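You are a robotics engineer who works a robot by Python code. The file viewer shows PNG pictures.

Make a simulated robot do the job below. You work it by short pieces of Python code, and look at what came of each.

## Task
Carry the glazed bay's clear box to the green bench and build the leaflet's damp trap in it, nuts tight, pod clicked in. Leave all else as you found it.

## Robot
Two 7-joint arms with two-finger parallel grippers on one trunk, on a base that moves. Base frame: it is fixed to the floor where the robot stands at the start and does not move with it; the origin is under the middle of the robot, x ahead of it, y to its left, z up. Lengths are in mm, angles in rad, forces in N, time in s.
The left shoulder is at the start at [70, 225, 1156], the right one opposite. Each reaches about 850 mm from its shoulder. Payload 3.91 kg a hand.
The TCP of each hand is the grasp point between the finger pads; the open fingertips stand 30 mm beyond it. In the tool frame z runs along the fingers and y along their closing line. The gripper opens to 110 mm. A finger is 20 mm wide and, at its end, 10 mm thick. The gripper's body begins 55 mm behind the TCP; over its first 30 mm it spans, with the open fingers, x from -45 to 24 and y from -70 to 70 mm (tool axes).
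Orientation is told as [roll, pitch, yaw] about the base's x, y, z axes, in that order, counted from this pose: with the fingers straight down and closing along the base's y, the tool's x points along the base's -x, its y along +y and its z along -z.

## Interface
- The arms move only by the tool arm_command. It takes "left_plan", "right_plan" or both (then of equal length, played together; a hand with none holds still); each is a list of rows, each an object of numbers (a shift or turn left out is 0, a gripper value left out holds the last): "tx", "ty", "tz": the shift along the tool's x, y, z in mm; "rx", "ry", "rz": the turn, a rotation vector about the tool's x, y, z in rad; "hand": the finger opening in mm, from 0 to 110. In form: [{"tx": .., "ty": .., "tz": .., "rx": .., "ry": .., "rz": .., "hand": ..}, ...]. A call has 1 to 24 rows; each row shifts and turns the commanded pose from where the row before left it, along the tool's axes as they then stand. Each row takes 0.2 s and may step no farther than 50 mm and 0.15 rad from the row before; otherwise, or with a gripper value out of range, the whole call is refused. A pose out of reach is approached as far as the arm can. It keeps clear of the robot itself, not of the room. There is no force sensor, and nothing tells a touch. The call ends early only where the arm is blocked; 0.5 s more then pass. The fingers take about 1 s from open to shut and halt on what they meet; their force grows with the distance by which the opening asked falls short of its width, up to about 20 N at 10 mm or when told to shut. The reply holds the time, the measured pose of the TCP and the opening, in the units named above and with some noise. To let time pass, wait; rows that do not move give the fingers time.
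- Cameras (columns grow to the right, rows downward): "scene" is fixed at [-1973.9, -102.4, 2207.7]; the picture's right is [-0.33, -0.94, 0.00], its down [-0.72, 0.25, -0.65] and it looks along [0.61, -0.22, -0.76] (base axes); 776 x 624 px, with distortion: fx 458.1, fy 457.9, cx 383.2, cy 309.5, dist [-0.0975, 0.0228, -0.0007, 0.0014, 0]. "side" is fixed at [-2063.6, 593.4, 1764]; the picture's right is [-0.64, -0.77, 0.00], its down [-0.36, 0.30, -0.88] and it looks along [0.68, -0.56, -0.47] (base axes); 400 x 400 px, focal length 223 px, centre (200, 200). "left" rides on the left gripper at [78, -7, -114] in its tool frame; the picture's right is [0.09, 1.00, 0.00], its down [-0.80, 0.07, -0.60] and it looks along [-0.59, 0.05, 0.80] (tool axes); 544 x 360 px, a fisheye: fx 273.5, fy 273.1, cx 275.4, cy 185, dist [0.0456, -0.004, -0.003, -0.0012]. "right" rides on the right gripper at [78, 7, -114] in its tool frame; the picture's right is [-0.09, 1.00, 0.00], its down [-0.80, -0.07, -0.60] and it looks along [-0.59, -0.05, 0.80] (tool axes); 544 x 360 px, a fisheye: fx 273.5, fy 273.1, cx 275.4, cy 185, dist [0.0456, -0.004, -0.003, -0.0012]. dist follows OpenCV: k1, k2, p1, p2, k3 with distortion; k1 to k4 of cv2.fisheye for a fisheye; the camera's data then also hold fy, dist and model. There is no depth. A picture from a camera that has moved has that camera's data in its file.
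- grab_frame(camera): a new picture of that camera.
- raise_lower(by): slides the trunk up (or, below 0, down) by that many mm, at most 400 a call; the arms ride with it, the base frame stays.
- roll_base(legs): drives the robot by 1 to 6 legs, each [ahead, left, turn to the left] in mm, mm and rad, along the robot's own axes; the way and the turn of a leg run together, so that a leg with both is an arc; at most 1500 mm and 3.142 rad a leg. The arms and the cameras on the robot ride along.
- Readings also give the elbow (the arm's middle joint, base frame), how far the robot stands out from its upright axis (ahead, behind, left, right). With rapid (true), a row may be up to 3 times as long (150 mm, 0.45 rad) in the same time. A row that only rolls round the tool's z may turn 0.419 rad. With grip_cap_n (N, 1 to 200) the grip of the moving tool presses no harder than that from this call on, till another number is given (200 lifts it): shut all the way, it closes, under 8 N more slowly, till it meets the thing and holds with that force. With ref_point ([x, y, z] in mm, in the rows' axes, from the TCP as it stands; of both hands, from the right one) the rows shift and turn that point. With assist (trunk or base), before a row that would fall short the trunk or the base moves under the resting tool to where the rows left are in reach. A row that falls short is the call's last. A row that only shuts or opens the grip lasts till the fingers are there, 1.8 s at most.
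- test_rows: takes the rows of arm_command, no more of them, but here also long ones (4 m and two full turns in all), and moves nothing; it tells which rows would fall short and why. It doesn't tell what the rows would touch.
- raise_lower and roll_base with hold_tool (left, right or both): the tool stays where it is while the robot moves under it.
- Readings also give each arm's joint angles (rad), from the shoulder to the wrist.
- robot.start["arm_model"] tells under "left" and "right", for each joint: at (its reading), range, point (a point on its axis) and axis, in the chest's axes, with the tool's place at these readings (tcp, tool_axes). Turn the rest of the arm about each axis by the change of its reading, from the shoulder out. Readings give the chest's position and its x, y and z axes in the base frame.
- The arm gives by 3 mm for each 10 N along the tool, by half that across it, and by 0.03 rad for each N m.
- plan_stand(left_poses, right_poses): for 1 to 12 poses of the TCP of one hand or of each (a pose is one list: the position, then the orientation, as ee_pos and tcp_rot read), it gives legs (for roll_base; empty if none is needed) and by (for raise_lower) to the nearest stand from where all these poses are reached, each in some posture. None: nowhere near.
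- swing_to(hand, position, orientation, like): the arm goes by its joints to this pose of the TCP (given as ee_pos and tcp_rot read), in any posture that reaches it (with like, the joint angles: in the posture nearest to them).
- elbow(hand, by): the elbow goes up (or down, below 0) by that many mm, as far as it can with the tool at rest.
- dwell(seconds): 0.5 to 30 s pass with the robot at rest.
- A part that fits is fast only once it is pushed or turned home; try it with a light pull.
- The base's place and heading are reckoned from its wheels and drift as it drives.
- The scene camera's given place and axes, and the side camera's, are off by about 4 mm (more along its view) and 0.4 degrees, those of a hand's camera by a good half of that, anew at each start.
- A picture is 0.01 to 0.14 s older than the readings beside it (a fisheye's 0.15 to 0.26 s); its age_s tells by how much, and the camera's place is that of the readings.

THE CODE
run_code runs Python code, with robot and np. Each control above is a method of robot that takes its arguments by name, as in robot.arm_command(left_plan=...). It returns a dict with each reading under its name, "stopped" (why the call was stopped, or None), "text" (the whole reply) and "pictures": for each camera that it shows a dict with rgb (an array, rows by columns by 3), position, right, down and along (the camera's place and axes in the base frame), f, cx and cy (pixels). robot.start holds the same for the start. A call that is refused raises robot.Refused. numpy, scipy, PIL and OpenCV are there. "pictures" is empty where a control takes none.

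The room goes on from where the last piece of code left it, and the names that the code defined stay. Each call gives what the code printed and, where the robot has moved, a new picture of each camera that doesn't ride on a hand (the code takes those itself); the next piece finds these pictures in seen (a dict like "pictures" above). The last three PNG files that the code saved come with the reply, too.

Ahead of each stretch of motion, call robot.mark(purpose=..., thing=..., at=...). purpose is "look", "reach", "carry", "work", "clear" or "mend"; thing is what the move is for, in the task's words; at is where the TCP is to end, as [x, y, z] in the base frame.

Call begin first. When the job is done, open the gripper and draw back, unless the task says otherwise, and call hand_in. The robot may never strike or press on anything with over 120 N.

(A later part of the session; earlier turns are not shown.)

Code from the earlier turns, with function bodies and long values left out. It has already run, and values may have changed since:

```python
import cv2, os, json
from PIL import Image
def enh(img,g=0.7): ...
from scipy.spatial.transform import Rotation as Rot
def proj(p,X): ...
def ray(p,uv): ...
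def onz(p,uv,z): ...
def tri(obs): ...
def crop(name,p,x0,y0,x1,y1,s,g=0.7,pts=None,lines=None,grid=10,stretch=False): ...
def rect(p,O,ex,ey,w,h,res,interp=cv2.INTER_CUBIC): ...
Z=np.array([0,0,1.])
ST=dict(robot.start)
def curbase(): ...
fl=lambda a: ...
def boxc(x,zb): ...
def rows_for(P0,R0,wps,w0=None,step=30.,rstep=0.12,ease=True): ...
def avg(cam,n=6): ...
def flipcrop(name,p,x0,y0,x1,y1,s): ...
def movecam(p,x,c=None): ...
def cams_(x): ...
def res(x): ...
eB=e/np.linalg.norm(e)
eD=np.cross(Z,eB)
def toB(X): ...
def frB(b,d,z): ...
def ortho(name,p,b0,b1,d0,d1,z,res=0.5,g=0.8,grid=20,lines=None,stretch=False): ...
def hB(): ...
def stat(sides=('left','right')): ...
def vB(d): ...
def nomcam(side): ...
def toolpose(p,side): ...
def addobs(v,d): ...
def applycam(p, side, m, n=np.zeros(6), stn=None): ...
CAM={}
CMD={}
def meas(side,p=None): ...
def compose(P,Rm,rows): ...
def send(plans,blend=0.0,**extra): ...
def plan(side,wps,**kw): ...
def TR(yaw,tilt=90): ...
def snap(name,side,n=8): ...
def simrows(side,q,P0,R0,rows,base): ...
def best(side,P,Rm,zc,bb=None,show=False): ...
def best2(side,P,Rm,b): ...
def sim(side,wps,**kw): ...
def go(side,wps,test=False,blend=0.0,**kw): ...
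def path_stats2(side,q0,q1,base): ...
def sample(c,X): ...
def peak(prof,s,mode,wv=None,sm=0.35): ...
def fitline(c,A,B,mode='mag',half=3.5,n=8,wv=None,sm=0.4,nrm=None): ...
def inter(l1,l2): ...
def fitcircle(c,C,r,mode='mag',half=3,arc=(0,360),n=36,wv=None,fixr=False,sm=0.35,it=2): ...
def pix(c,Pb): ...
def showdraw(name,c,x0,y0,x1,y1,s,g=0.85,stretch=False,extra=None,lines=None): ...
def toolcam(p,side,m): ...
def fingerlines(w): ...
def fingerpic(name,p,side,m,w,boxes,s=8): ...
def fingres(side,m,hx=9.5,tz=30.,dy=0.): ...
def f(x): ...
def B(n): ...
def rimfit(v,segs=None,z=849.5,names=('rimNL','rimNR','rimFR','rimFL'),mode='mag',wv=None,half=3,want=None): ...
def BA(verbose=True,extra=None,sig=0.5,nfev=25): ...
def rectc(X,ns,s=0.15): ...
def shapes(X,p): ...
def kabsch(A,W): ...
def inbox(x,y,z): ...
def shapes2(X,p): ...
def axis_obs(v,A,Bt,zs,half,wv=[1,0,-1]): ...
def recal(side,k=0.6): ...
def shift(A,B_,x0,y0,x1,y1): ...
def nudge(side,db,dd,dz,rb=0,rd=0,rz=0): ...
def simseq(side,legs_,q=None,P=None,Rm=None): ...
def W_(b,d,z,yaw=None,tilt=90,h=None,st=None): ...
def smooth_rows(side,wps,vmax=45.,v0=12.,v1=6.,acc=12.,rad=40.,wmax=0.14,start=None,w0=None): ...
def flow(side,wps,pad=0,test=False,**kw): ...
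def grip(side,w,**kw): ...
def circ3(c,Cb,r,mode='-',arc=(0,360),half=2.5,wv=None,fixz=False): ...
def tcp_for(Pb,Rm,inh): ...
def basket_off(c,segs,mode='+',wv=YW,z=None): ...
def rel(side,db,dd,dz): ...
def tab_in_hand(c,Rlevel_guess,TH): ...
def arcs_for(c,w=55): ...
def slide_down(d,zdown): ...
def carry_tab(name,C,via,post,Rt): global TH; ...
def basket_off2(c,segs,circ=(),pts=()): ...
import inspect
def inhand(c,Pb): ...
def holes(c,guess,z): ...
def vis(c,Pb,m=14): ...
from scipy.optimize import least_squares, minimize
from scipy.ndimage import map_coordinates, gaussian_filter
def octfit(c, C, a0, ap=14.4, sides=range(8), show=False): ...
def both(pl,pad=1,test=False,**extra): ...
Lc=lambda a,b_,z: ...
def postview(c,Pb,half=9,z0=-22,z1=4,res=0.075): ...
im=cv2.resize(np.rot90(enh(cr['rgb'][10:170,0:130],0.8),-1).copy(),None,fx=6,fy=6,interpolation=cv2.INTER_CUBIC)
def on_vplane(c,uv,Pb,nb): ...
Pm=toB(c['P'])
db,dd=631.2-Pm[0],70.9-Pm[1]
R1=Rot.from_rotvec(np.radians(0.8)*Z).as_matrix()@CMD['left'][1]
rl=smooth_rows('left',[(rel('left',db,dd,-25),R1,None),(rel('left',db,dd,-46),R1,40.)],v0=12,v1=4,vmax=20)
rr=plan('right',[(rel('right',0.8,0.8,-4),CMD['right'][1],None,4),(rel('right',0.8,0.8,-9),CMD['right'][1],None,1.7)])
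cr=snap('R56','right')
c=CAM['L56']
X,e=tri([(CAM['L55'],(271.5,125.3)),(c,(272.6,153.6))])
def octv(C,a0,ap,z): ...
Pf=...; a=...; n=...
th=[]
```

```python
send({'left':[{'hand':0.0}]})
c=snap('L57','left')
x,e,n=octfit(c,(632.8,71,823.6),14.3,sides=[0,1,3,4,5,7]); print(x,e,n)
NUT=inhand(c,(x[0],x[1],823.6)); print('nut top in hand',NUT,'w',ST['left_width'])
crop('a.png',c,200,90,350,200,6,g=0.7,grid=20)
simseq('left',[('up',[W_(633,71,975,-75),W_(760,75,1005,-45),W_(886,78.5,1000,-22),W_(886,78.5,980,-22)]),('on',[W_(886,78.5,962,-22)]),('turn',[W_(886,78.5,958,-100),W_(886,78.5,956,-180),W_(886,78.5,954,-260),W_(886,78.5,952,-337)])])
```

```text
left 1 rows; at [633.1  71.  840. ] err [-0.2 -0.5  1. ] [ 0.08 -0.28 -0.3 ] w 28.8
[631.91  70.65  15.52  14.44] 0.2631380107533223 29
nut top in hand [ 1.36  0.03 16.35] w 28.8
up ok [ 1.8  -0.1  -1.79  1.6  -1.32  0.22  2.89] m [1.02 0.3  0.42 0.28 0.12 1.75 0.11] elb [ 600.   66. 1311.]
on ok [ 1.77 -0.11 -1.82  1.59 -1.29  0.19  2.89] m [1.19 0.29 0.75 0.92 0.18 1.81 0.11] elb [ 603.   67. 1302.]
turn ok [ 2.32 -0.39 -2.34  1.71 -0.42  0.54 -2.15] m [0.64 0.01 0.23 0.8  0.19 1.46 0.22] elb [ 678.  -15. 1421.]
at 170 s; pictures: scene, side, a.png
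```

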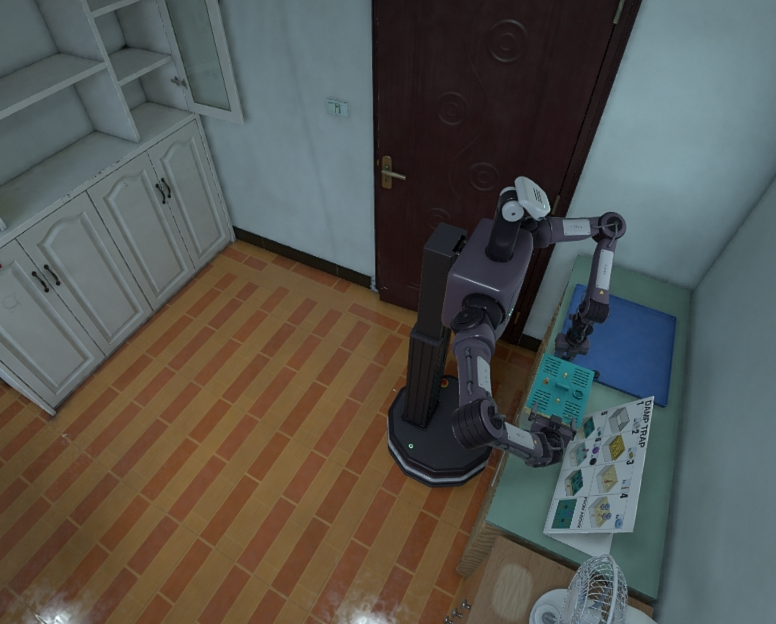

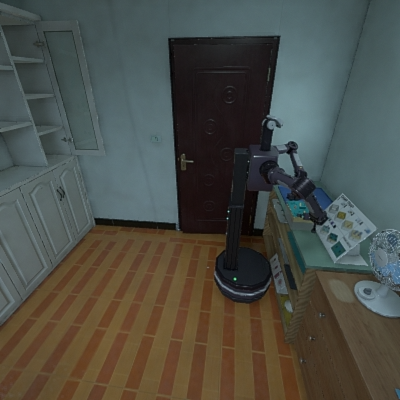

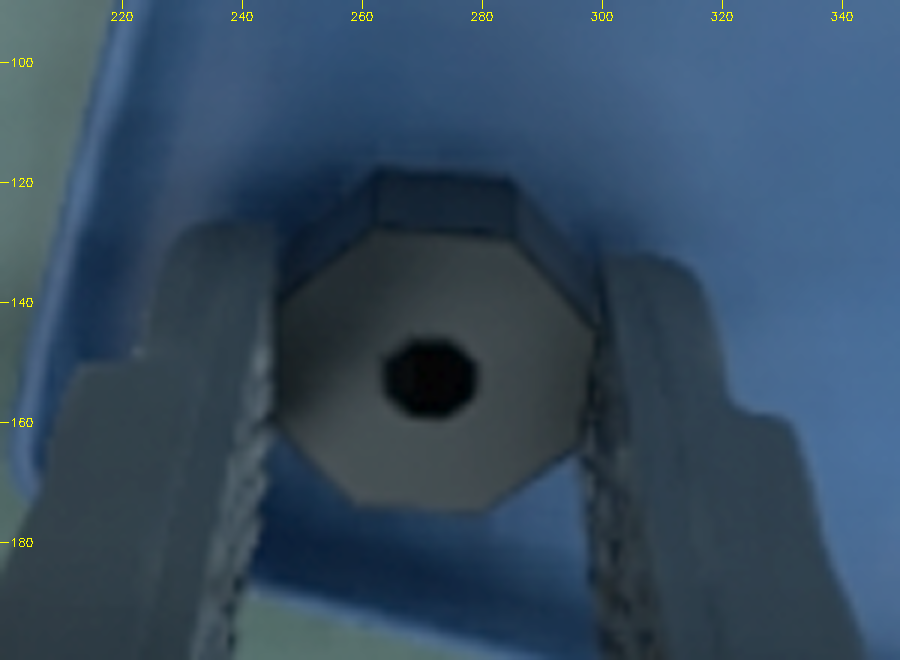

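```python
robot.mark(purpose='carry',thing='first nut',at=[float(v) for v in frB(886,78.5,962)])
Rm=TR(-30); Pt=toB(frB(886.2,78.5,0)-Rm@NUT); print(Pt)
flow('left',[(rel('left',0,0,120),CMD['left'][1],None),W_(700,74,1003,-62),W_(Pt[0],Pt[1],1003,-30),W_(Pt[0],Pt[1],978,-30)],v0=10,v1=5,rad=30,pad=1)
stat()
c=snap('L58','left'); cr=snap('R58','right')
crop('a.png',c,100,0,460,240,3,g=0.7,grid=20)
crop('b.png',cr,200,110,360,230,6,g=0.7)
```

```text
[886.9   79.66  16.35]
left 14 rows; at [886.7  78.9 978.8] err [-0.2 -0.8  0.8] [ 0.12 -0.18 -0.15] w 28.9
t 173.2 base [ 775.46 -295.79] -0.2 chest z 1244.6
left tcp [887.   78.6 978.3] rpy [ -0.1  -0.2 -30.2] w 28.9 elb [ 606.   59. 1329.] q [ 1.87 -0.12 -1.86  1.63 -1.22  0.28  2.81]
right tcp [960.2  80.1 937.8] rpy [ -0.1 -63.4  90.4] w 110.0 elb [1277. -120. 1289.] q [-1.02  1.94  0.24  2.    0.01  0.74  0.87]
at 173 s; pictures: scene, side, a.png, b.png
```

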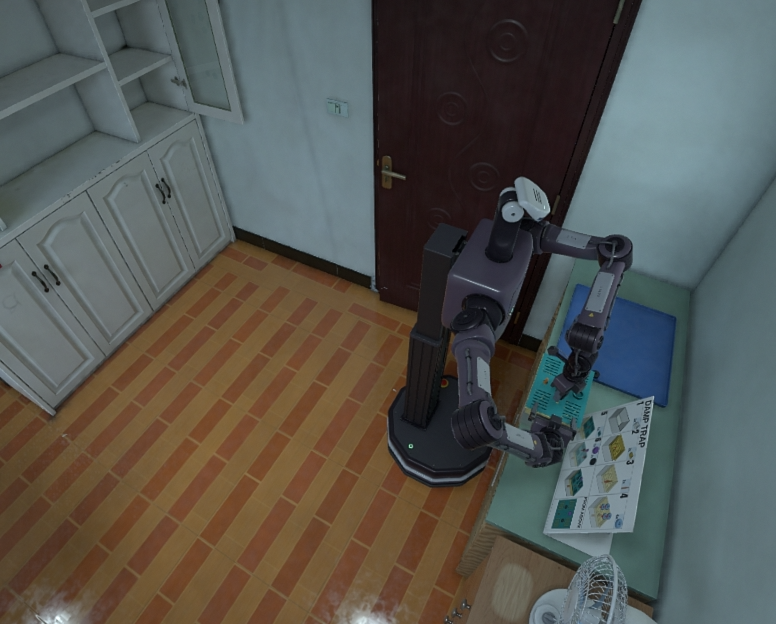

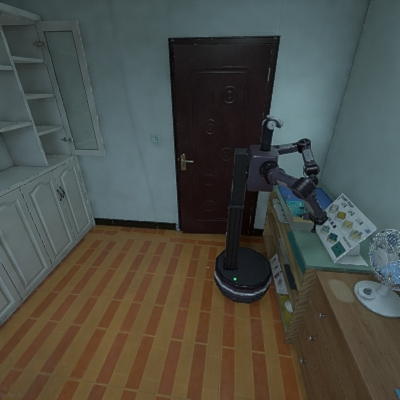

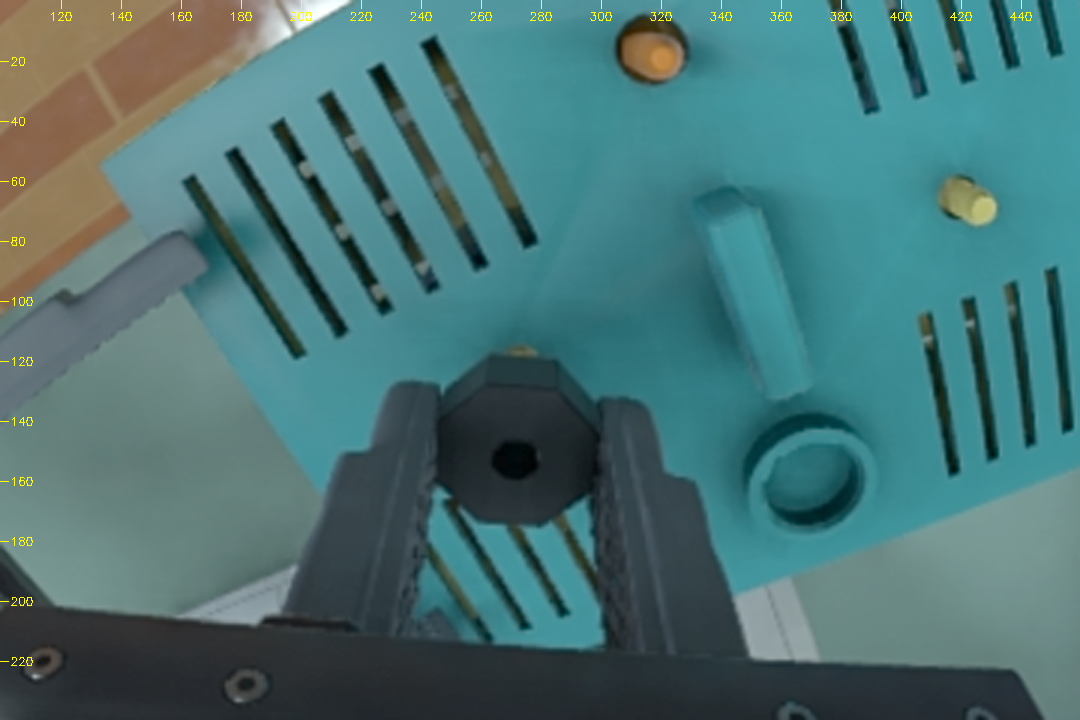

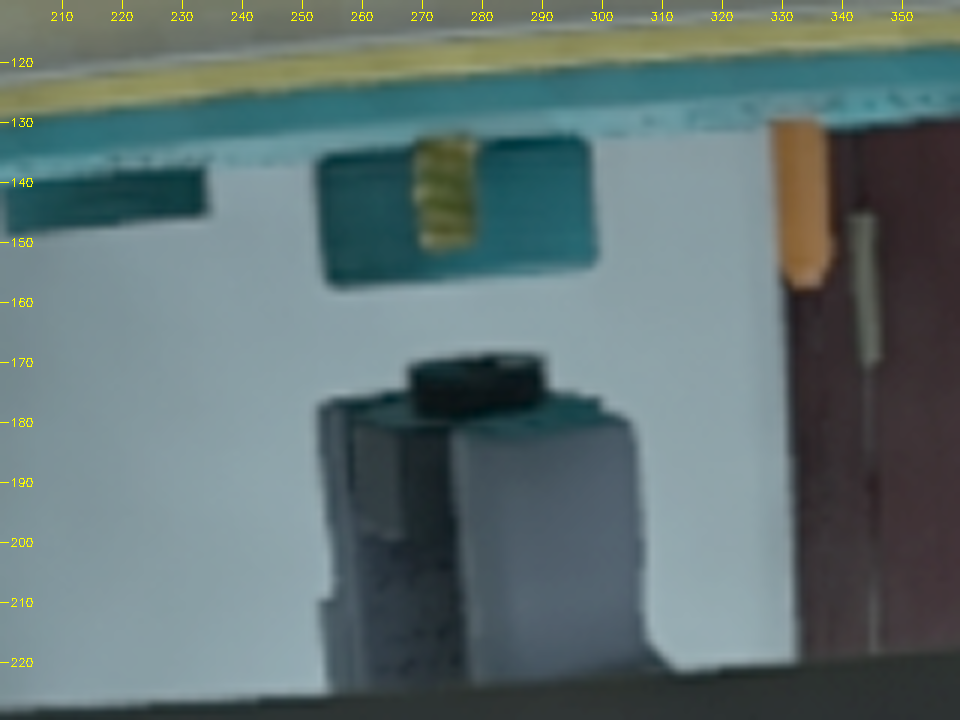

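```python
c=CAM['L58']; cr=CAM['R58']
crop('a.png',cr,255,125,305,185,16,g=0.7,grid=5)
crop('b.png',c,240,100,310,180,12,g=0.7,grid=10,pts=[frB(886.2,78.5,916.5),frB(886.2,78.5,930.5)])
crop('c.png',c,405,50,445,85,20,g=0.9,grid=5,pts=[frB(776.5,78.3,930.5),frB(776.5,78.3,916.5)])
print('nut top',toB(c['P']+c['R']@NUT),'bottom',toB(c['P']+c['R']@(NUT+[0,0,19.5])))
def rowedges(c,y,x0,x1,n=2):
    v=c['rgb'][y-n+1:y+n,x0:x1].astype(float).mean(0); g=np.linalg.norm(np.gradient(v,axis=0),axis=1); return g
def edge_x(c,y,xg,n=2,half=3):
    x0=int(round(xg))-half-1; g=rowedges(c,y,x0,x0+2*half+3,n); i=g[1:-1].argmax()+1
    return x0+i+0.5*(g[i-1]-g[i+1])/(g[i-1]-2*g[i]+g[i+1])
def axis_d(c,y,xa,xb,b=886.2):
    a,b_=edge_x(c,y,xa),edge_x(c,y,xb); A,B_=on_vplane(c,(a,y),(b,0,0),(1,0)),on_vplane(c,(b_,y),(b,0,0),(1,0)); return (A+B_)/2,np.linalg.norm(A-B_)
print('post',axis_d(cr,146,269.3,279),axis_d(cr,138,268.7,278.5)); print('neck',axis_d(cr,172,267.7,290.7))
print('post tip z',on_vplane(cr,(274.3,151.2),(886.2,0,0),(1,0)),'neck bottom',on_vplane(cr,(279,169),(877.7,0,0),(1,0)))
```

```text
nut top [886.06  77.74 962.45] bottom [886.13  77.79 942.95]
post (array([886.2 ,  79.8 , 927.07]), np.float64(7.155952737463803)) (array([886.2 ,  79.8 , 921.11]), np.float64(7.770054491085522))
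neck (array([886.2 ,  77.72, 946.76]), np.float64(17.434599087486657))
post tip z [886.2   80.01 930.94] neck bottom [877.7   77.76 945.5 ]
at 173 s; pictures: a.png, b.png, c.png
```

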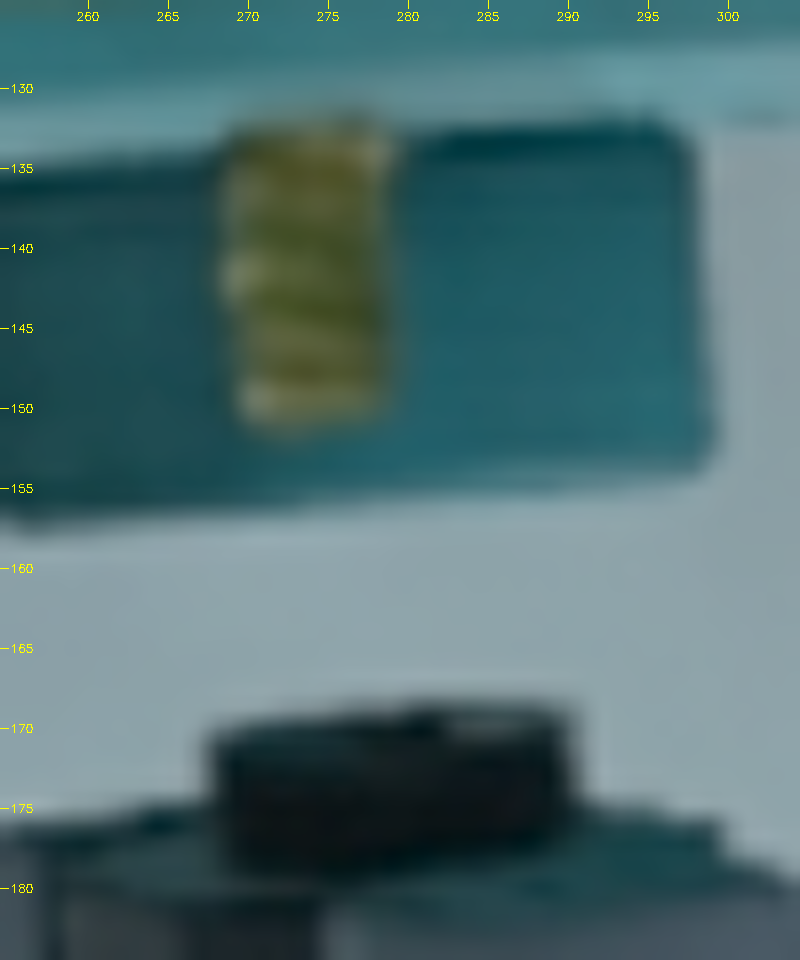

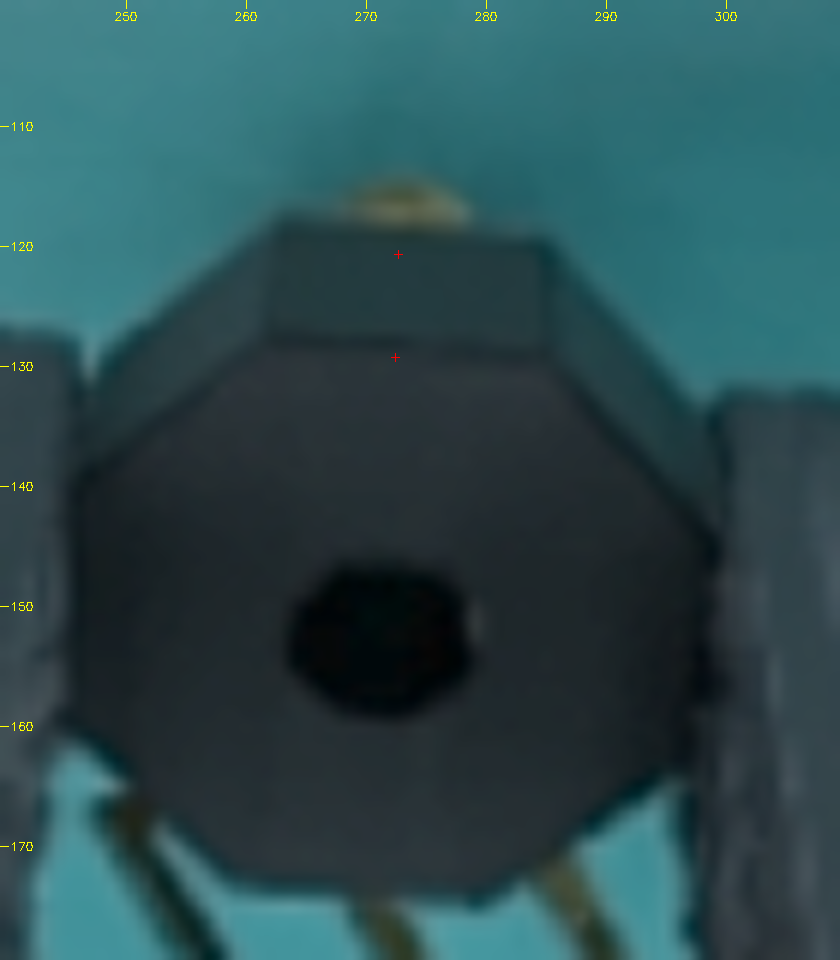

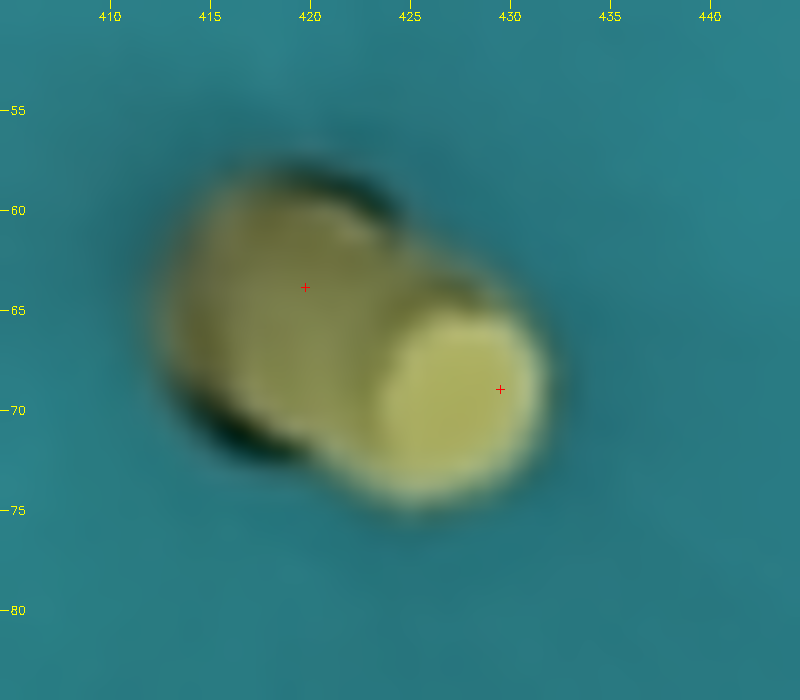

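```python
R1=CMD['left'][1]
go('left',[(rel('left',0.7,2.0,-8),R1,None,8),(rel('left',0.7,2.0,-12),R1,None,4),(rel('left',0.7,2.0,-12),R1,None,7)])
def nutview(tag,ynk=None,show=True):
    c=snap('L'+tag,'left'); cr=snap('R'+tag,'right')
    print('nut top',toB(c['P']+c['R']@NUT),'w',ST['left_width'],'yaw',np.degrees(ST['left_tcp_rot'][2]-hB()).round(1) ,'q7',ST['left_joint angles'][6])
    crop('a.png',cr,235,115,315,185,10,g=0.7,grid=10); crop('b.png',c,225,95,320,185,7.78,g=0.7,grid=10)
    A=np.array(Image.open('a.png')); Bq=np.array(Image.open('b.png')); h=min(len(A),len(Bq)); Image.fromarray(np.hstack([A[:h],Bq[:h]])).save('a.png')
    import os; os.remove('b.png')
    return c,cr
c,cr=nutview('59')
print('post',axis_d(cr,144,269.3,279),'neck',axis_d(cr,157,263.5,286.5))
print(toB(onz(c,(427.5,69.8),930.5)[0]))
crop('c.png',c,100,0,480,240,3,g=0.7,grid=20)
```

```text
left 4 rows; at [886.7  80.4 965.6] err [-0.9 -1.2 -0.4] [ 0.12 -0.17 -0.18] w 28.9
nut top [886.02  79.31 949.23] w 28.9 yaw -30.2 q7 2.808
post (array([886.2 ,  79.91, 925.57]), np.float64(7.303306547396949)) neck (array([886.2 ,  79.09, 935.35]), np.float64(17.094332532609943))
[784.02  74.44 930.5 ]
at 174 s; pictures: scene, side, a.png, c.png
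```

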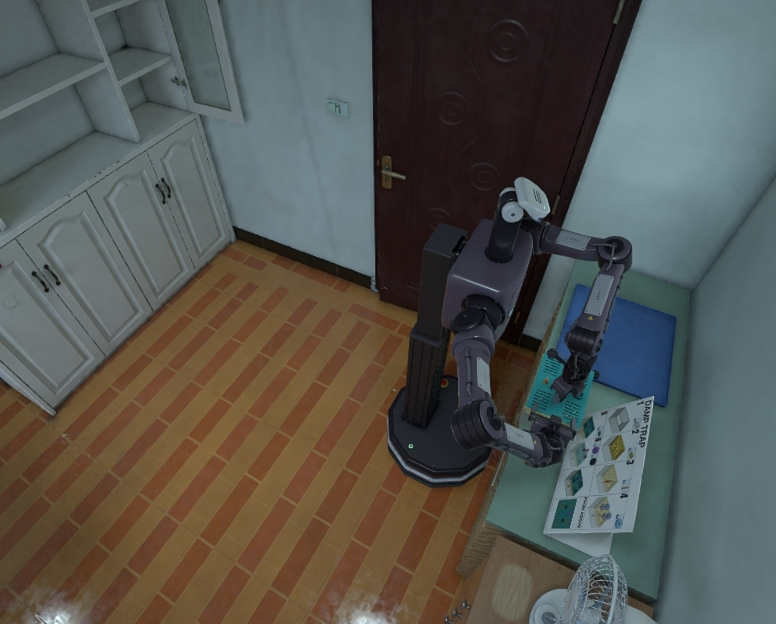

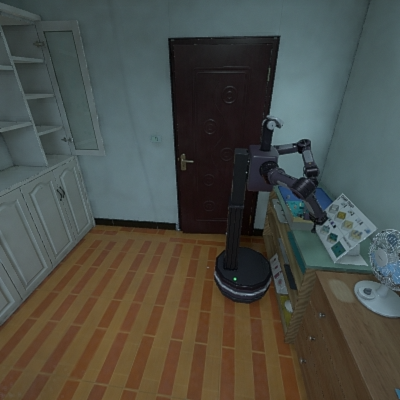

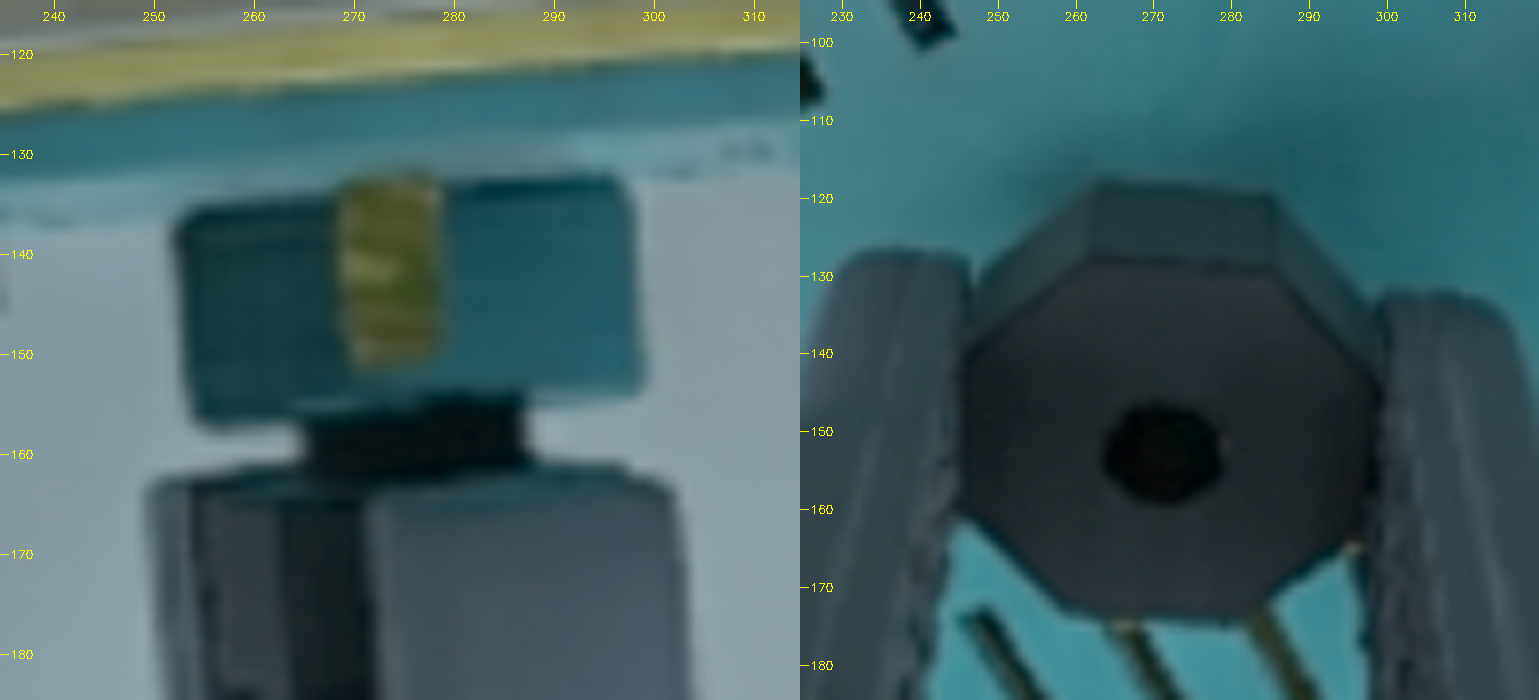

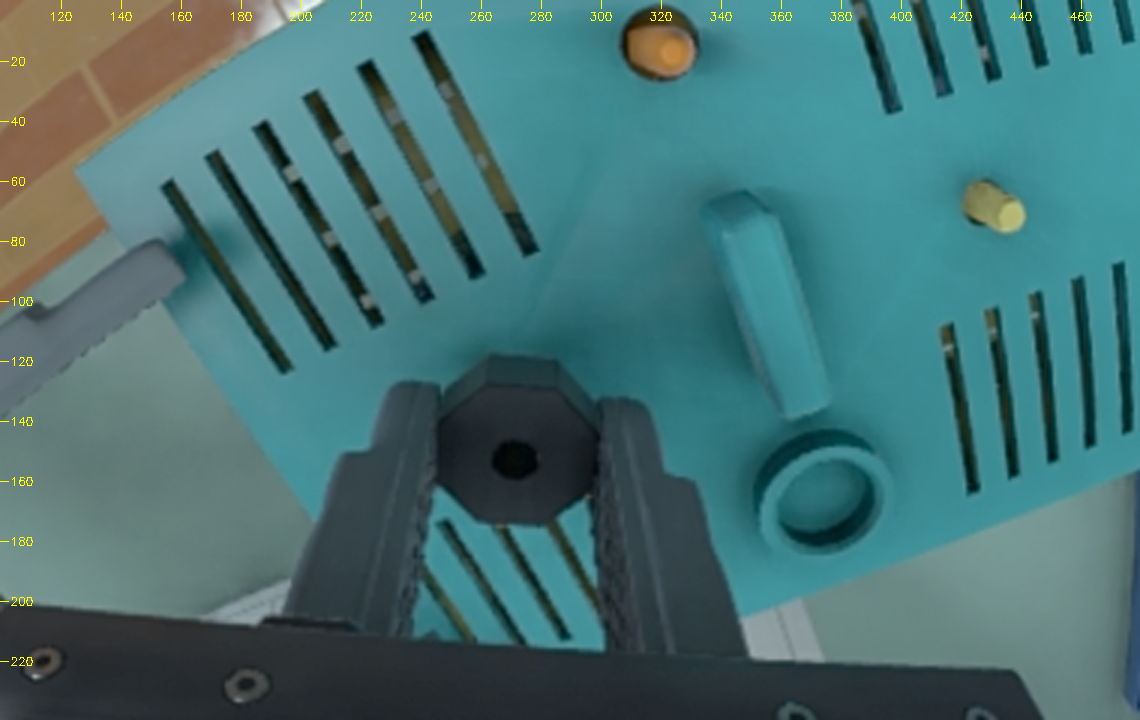

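```python
def blobc(c,uv,r=6):
    x0,y0=int(uv[0])-r,int(uv[1])-r; v=c['rgb'][y0:y0+2*r+1,x0:x0+2*r+1].astype(float); s=v[...,0]+v[...,1]
    m=s>(np.percentile(s,90)*0.88); yy,xx=np.nonzero(m); return (x0+xx.mean(),y0+yy.mean())
for k,uv in(('L58',(427.5,69.8)),('L59',(436.3,71.3))):
    u=blobc(CAM[k],uv); print(k,u,toB(onz(CAM[k],u,930.5)[0]),toB(CAM[k]['P']+CAM[k]['R']@NUT))
robot.mark(purpose='work',thing='first nut',at=[float(v) for v in frB(887,80,950)])
R1=CMD['left'][1]
go('left',[(rel('left',0.8,0.7,-1),R1,None,8),(rel('left',0.8,0.7,-7),R1,None,2.5),(rel('left',0.8,0.7,-7),R1,None,7)])
c,cr=nutview('60')
```

```text
L58 (np.float64(427.33962264150944), np.float64(69.54716981132076)) [778.11  78.18 930.5 ] [886.06  77.74 962.45]
L59 (np.float64(436.5438596491228), np.float64(71.71929824561404)) [778.3   77.47 930.5 ] [886.02  79.31 949.23]
left 5 rows; at [887.4  81.6 959.3] err [-1.  -0.7  0.3] [ 0.08 -0.17 -0.27] w 28.9
nut top [886.72  80.48 942.91] w 28.9 yaw -30.2 q7 2.803
at 175 s; pictures: scene, side, a.png
```

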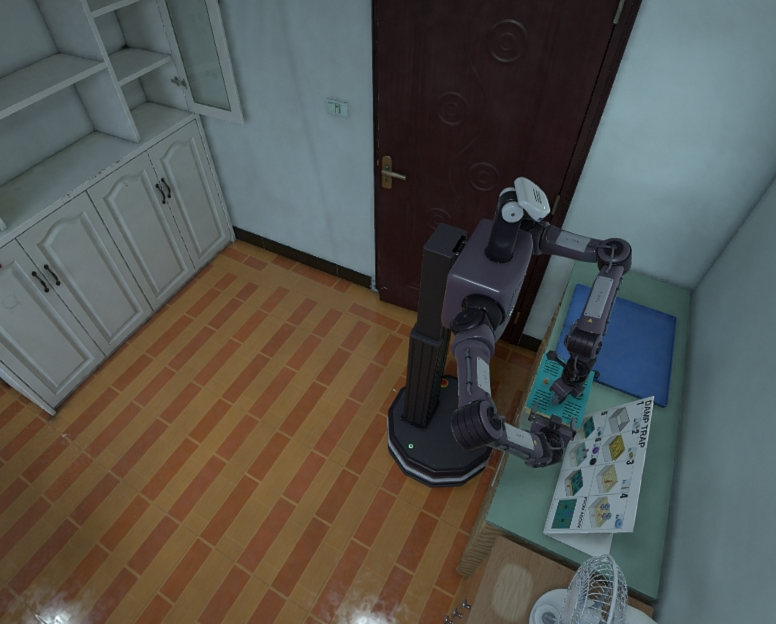

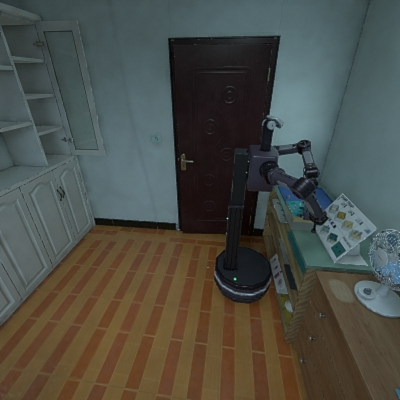

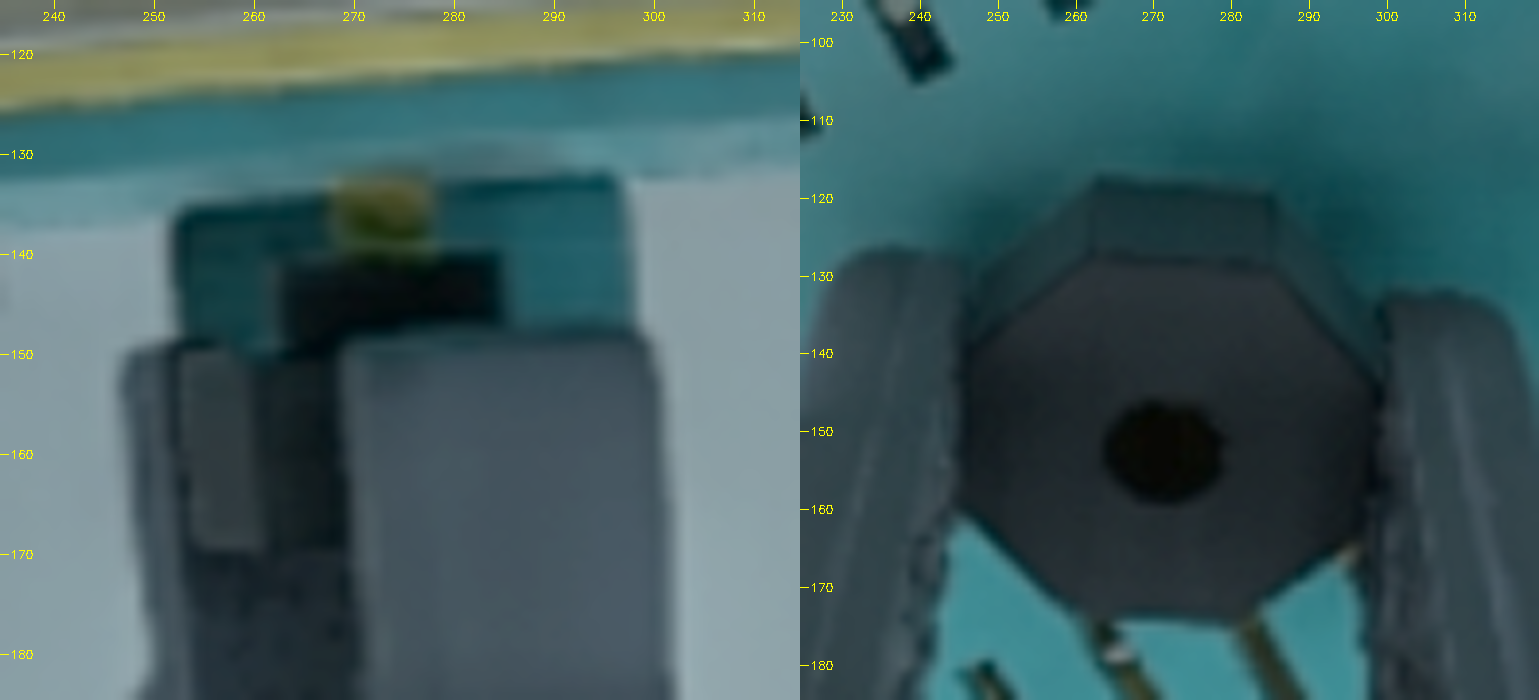

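```python
def tealf(rgb):
    v=rgb.astype(float)+4; t=(np.minimum(v[...,1],v[...,2])-v[...,0])/(v.sum(-1)/3)
    lum=np.log(v[...,1]); return lum
# lid model in lid coordinates (u along posts, v to the back), from L49 (lid lying on the tray)
c0=CAM['L49']; 
H0=holes(c0,[((298,364),5.2),((301.4,254),5.2)],808.1); C0=(H0[0]+H0[1])/2; U0=(H0[1]-H0[0]); U0/=np.linalg.norm(U0); V0=np.cross([0,0,1.],U0); print(C0,U0,V0,np.linalg.norm(H0[1]-H0[0]))
c1=CAM['L48']; H1=holes(c1,[((297.8,364),5.2),((301.3,254),5.2)],809.4); C1=(H1[0]+H1[1])/2; U1=(H1[1]-H1[0]); U1/=np.linalg.norm(U1); V1=np.cross([0,0,1.],U1)
im=rect(c1,frB(*(C1-U1*125+V1*95)),U1[0]*eB+U1[1]*eD,-(V1[0]*eB+V1[1]*eD),250,190,0.2)
im=np.ascontiguousarray(enh(im,0.7))
for u in range(-120,121,20): cv2.putText(im,str(u),(int((u+125)/0.2)-10,24),0,0.45,(255,255,0),1); cv2.line(im,(int((u+125)/0.2),0),(int((u+125)/0.2),10),(255,255,0),1)
for v in range(-80,91,20): cv2.putText(im,str(v),(12,int((95-v)/0.2)+4),0,0.45,(255,255,0),1); cv2.line(im,(0,int((95-v)/0.2)),(10,int((95-v)/0.2)),(255,255,0),1)
Image.fromarray(im).save('a.png')
```

```text
[299.74 309.   808.1 ] [ 0.03 -1.    0.  ] [ 1.    0.03 -0.  ] 109.97709541172738
at 175 s; pictures: a.png
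```

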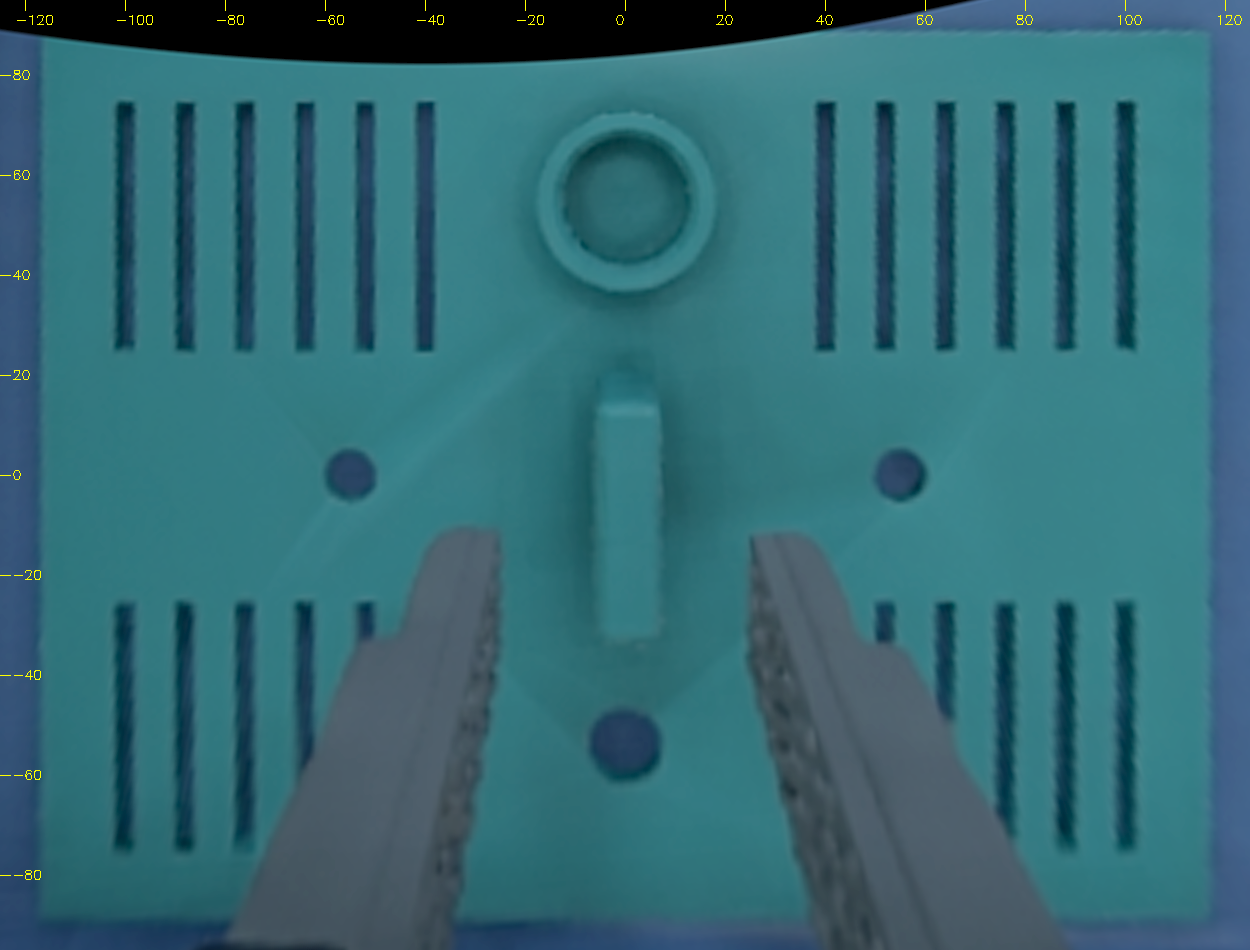

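```python
LID=dict(C=np.array([832.0,80.0,916.5]),yaw=0.0)
def lid2base(uv,z=0.,L=None):
    L=L or LID; a=np.radians(L['yaw']); uv=np.atleast_2d(uv)
    b=L['C'][0]+uv[:,0]*np.cos(a)-uv[:,1]*np.sin(a); d=L['C'][1]+uv[:,0]*np.sin(a)+uv[:,1]*np.cos(a)
    return frB(0,0,0)+np.outer(b,eB)+np.outer(d,eD)+np.outer(np.full(len(b),L['C'][2]+z),Z)
def movecam(c,x):
    q=dict(c); Rd=Rot.from_rotvec(x[3]*eB+x[4]*eD+x[5]*Z).as_matrix(); t=x[0]*eB+x[1]*eD+x[2]*Z
    q['P']=c['P']+t; q['R']=Rd@c['R']; q['position']=q['P']+Rd@(c['position']-c['P'])
    for k in('right','down','along'): q[k]=Rd@c[k]
    return q
def isteal(v): return v[1]>v[0]*1.35 and v[2]>v[0]*1.3 and abs(v[1]-v[2])<0.22*v[1] and v[1]>55
def lidfit(c,show=None,tiltw=1/np.radians(0.5),verbose=True):
    img=c['rgb'].astype(float); x=np.zeros(6); segs=[]
    for su in(-1,1):
        for u in range(40,101,12):
            for sv in(-1,1):
                for v in(30,38,46,54,62,70):
                    for e in(-1,1): segs.append(((su*u+2*e,sv*v),(e,0)))
                segs+= [((su*u,sv*25),(0,-sv)),((su*u,sv*75),(0,sv))]
    for it,half in enumerate((3.6,2.5,2.0)):
        q=movecam(c,x); obs=[]
        for P,n in segs:
            o=np.linspace(half+1,-min(half,2.6),33); Q=np.array(P)+np.outer(o,n); X=lid2base(Q); uv=proj(q,X)
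            if uv.min()<3 or uv[:,0].max()>540 or uv[:,1].max()>200+0.05*(uv[:,0].mean()-100): continue
            v=np.stack([map_coordinates(img[...,ch],[uv[:,1],uv[:,0]],order=1) for ch in range(3)],1); out=v[:4].mean(0)
            if not isteal(out): continue
            f=np.linalg.norm(v-out,axis=1)
            if f.max()<0.28*np.linalg.norm(out): continue
            i=np.argmax(f>0.5*min(f.max(),0.6*np.linalg.norm(out)))
            if i<3: continue
            th=0.5*min(f.max(),0.6*np.linalg.norm(out)); w=(th-f[i-1])/(f[i]-f[i-1]); obs.append((uv[i-1]+w*(uv[i]-uv[i-1]),P,n))
        UV=np.array([o[0] for o in obs]); Pn=np.array([o[1] for o in obs],float); Nn=np.array([o[2] for o in obs],float); a=np.radians(LID['yaw']); Ra=np.array([[np.cos(a),np.sin(a)],[-np.sin(a),np.cos(a)]])
        wts=np.where(Nn[:,1]!=0,1.6,1.0)
        def res(y):
            X=onz(movecam(c,y[:6]),UV,LID['C'][2])-frB(*LID['C']); Q=np.c_[X@eB,X@eD]@Ra.T
            return np.r_[(((Q-Pn)*Nn).sum(1)-y[6])*wts,y[3:5]*tiltw*0.3]
        r=least_squares(res,np.r_[x,0],loss='cauchy',f_scale=0.3,x_scale=[1,1,1,.01,.01,.01,1]); x=r.x[:6]
    q=movecam(c,x)
    if verbose: print('lidfit n',len(obs),'mad',np.median(np.abs(r.fun)).round(2),'dP',x[:3],'dR',np.degrees(x[3:]),'bias',r.x[6].round(2),'TCP',toB(q['P']))
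    if show: crop(show,q,60,0,500,230,2.6,g=0.8,grid=0,pts=onz(q,UV,LID['C'][2]))
    return q
for k in('L54','L58','L59','L60'):
    q=lidfit(CAM[k],show='a.png'); print(k,'FK',toB(CAM[k]['P']),'nut',toB(q['P']+q['R']@NUT))
```

```text
lidfit n 259 mad 0.05 dP [-0.17  1.57 -1.17] dR [ 0.07 -0.02 -0.09] bias -0.04 TCP [831.98  79.63 950.27]
L54 FK [832.15  78.06 951.44] nut [832.02  81.05 933.93]
lidfit n 231 mad 0.07 dP [-0.01  0.32  1.03] dR [-0.05 -0.15 -0.13] bias -0.01 TCP [886.7   79.19 979.83]
L58 FK [886.72  78.87 978.8 ] nut [886.09  78.05 963.48]
lidfit n 227 mad 0.06 dP [0.78 0.09 2.53] dR [-0.05 -0.07 -0.19] bias -0.02 TCP [887.45  80.53 968.12]
L59 FK [886.67  80.44 965.58] nut [886.82  79.39 951.77]
lidfit n 219 mad 0.06 dP [ 1.39 -0.67 -1.36] dR [ 0.03 -0.08 -0.14] bias -0.01 TCP [888.77  80.95 957.9 ]
L60 FK [887.38  81.61 959.26] nut [888.13  79.82 941.55]
at 175 s; pictures: a.png
```

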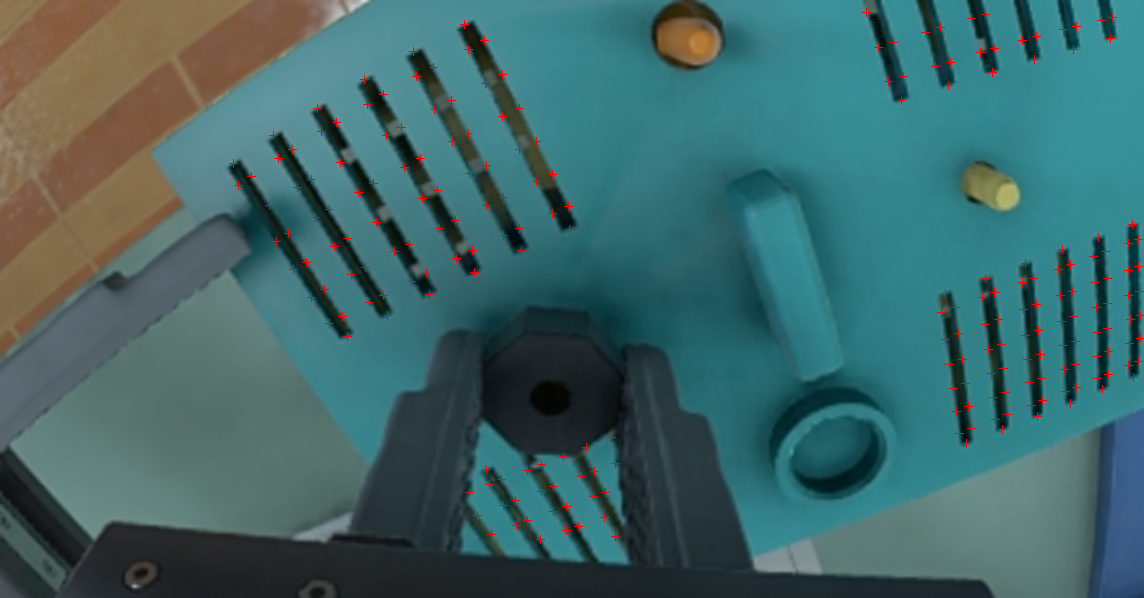

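```python
R1=CMD['left'][1]
go('left',[(rel('left',0,0,-3),R1,None,1.5),(rel('left',0,0,-3),R1,None,7)])
def nv(tag):
    c,cr=nutview(tag); q=lidfit(c); CAM['Q'+tag]=q
    yw=np.degrees(np.arctan2(q['R'][:,1]@eD,q['R'][:,1]@eB))
    print('cmd',toB(CMD['left'][0]),'nut(lid)',toB(q['P']+q['R']@NUT),'gap',(toB(q['P'])[2]-35.3-916.5).round(2),'true-cmd rot',np.degrees(vB(Rot.from_matrix(q['R']@CMD['left'][1].T).as_rotvec())))
    return q
q=nv('61')
```

```text
left 3 rows; at [887.4  81.6 959.2] err [-1.  -0.8  3.2] [ 0.13 -0.21 -0.24] w 28.9
nut top [886.71  80.47 942.87] w 28.9 yaw -30.2 q7 2.801
lidfit n 220 mad 0.06 dP [ 1.36 -0.62 -1.31] dR [-0.04 -0.11 -0.15] bias -0.02 TCP [888.71  80.97 957.91]
cmd [888.4   82.36 956.  ] nut(lid) [888.09  79.84 941.56] gap 6.11 true-cmd rot [ 0.09 -0.32 -0.39]
at 176 s; pictures: scene, side, a.png
```

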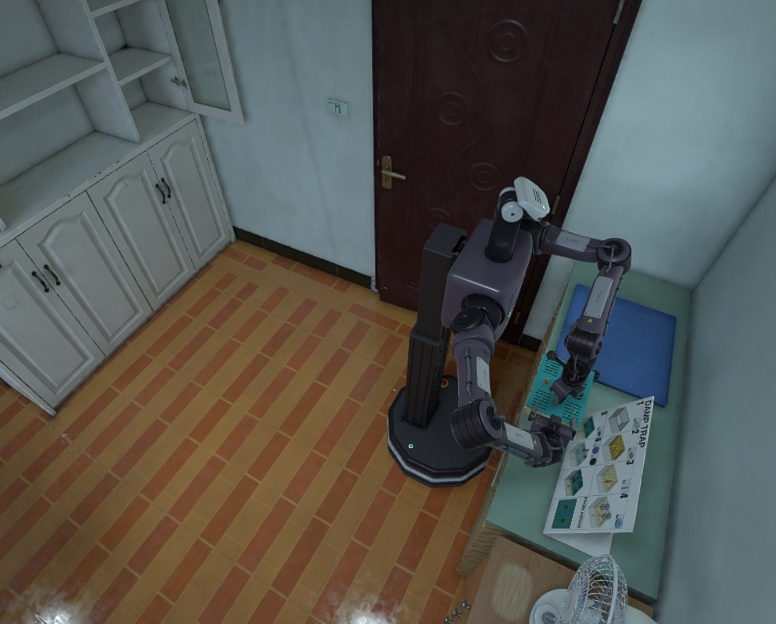

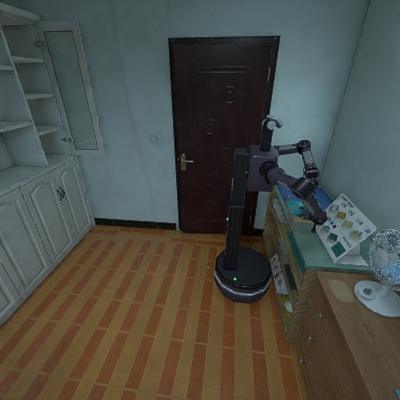

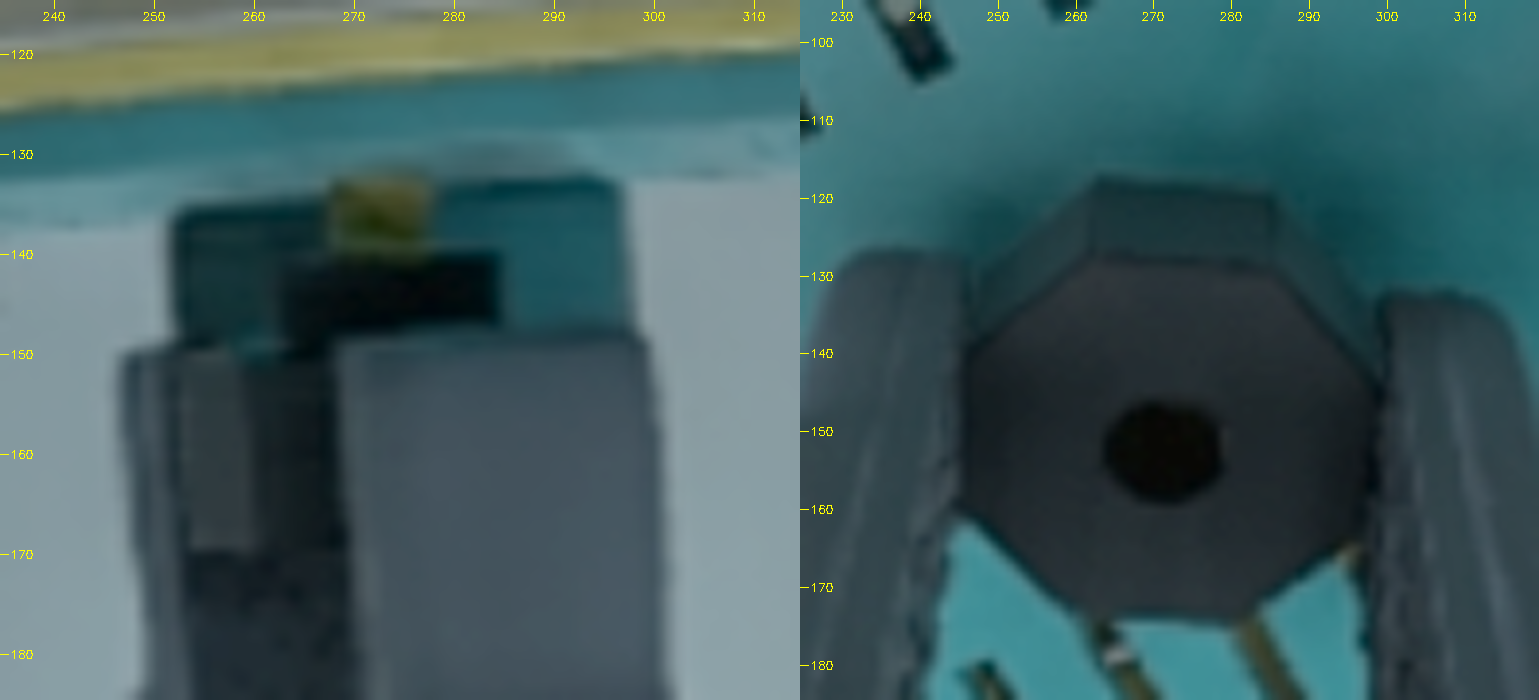

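```python
NUT=np.array([1.7,0.0,15.6])
rows=[{'rz':0.4}]*13
for kw in ({},{'ref_point':[1.7,0,0]}):
    try: print(kw,robot.test_rows(left_plan=rows,**kw)['text'])
    except Exception as e: print(kw,repr(e))
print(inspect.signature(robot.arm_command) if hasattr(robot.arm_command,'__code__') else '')
```

```text
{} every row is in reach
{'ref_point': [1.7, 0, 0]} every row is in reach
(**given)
at 176 s; pictures: scene, side
```

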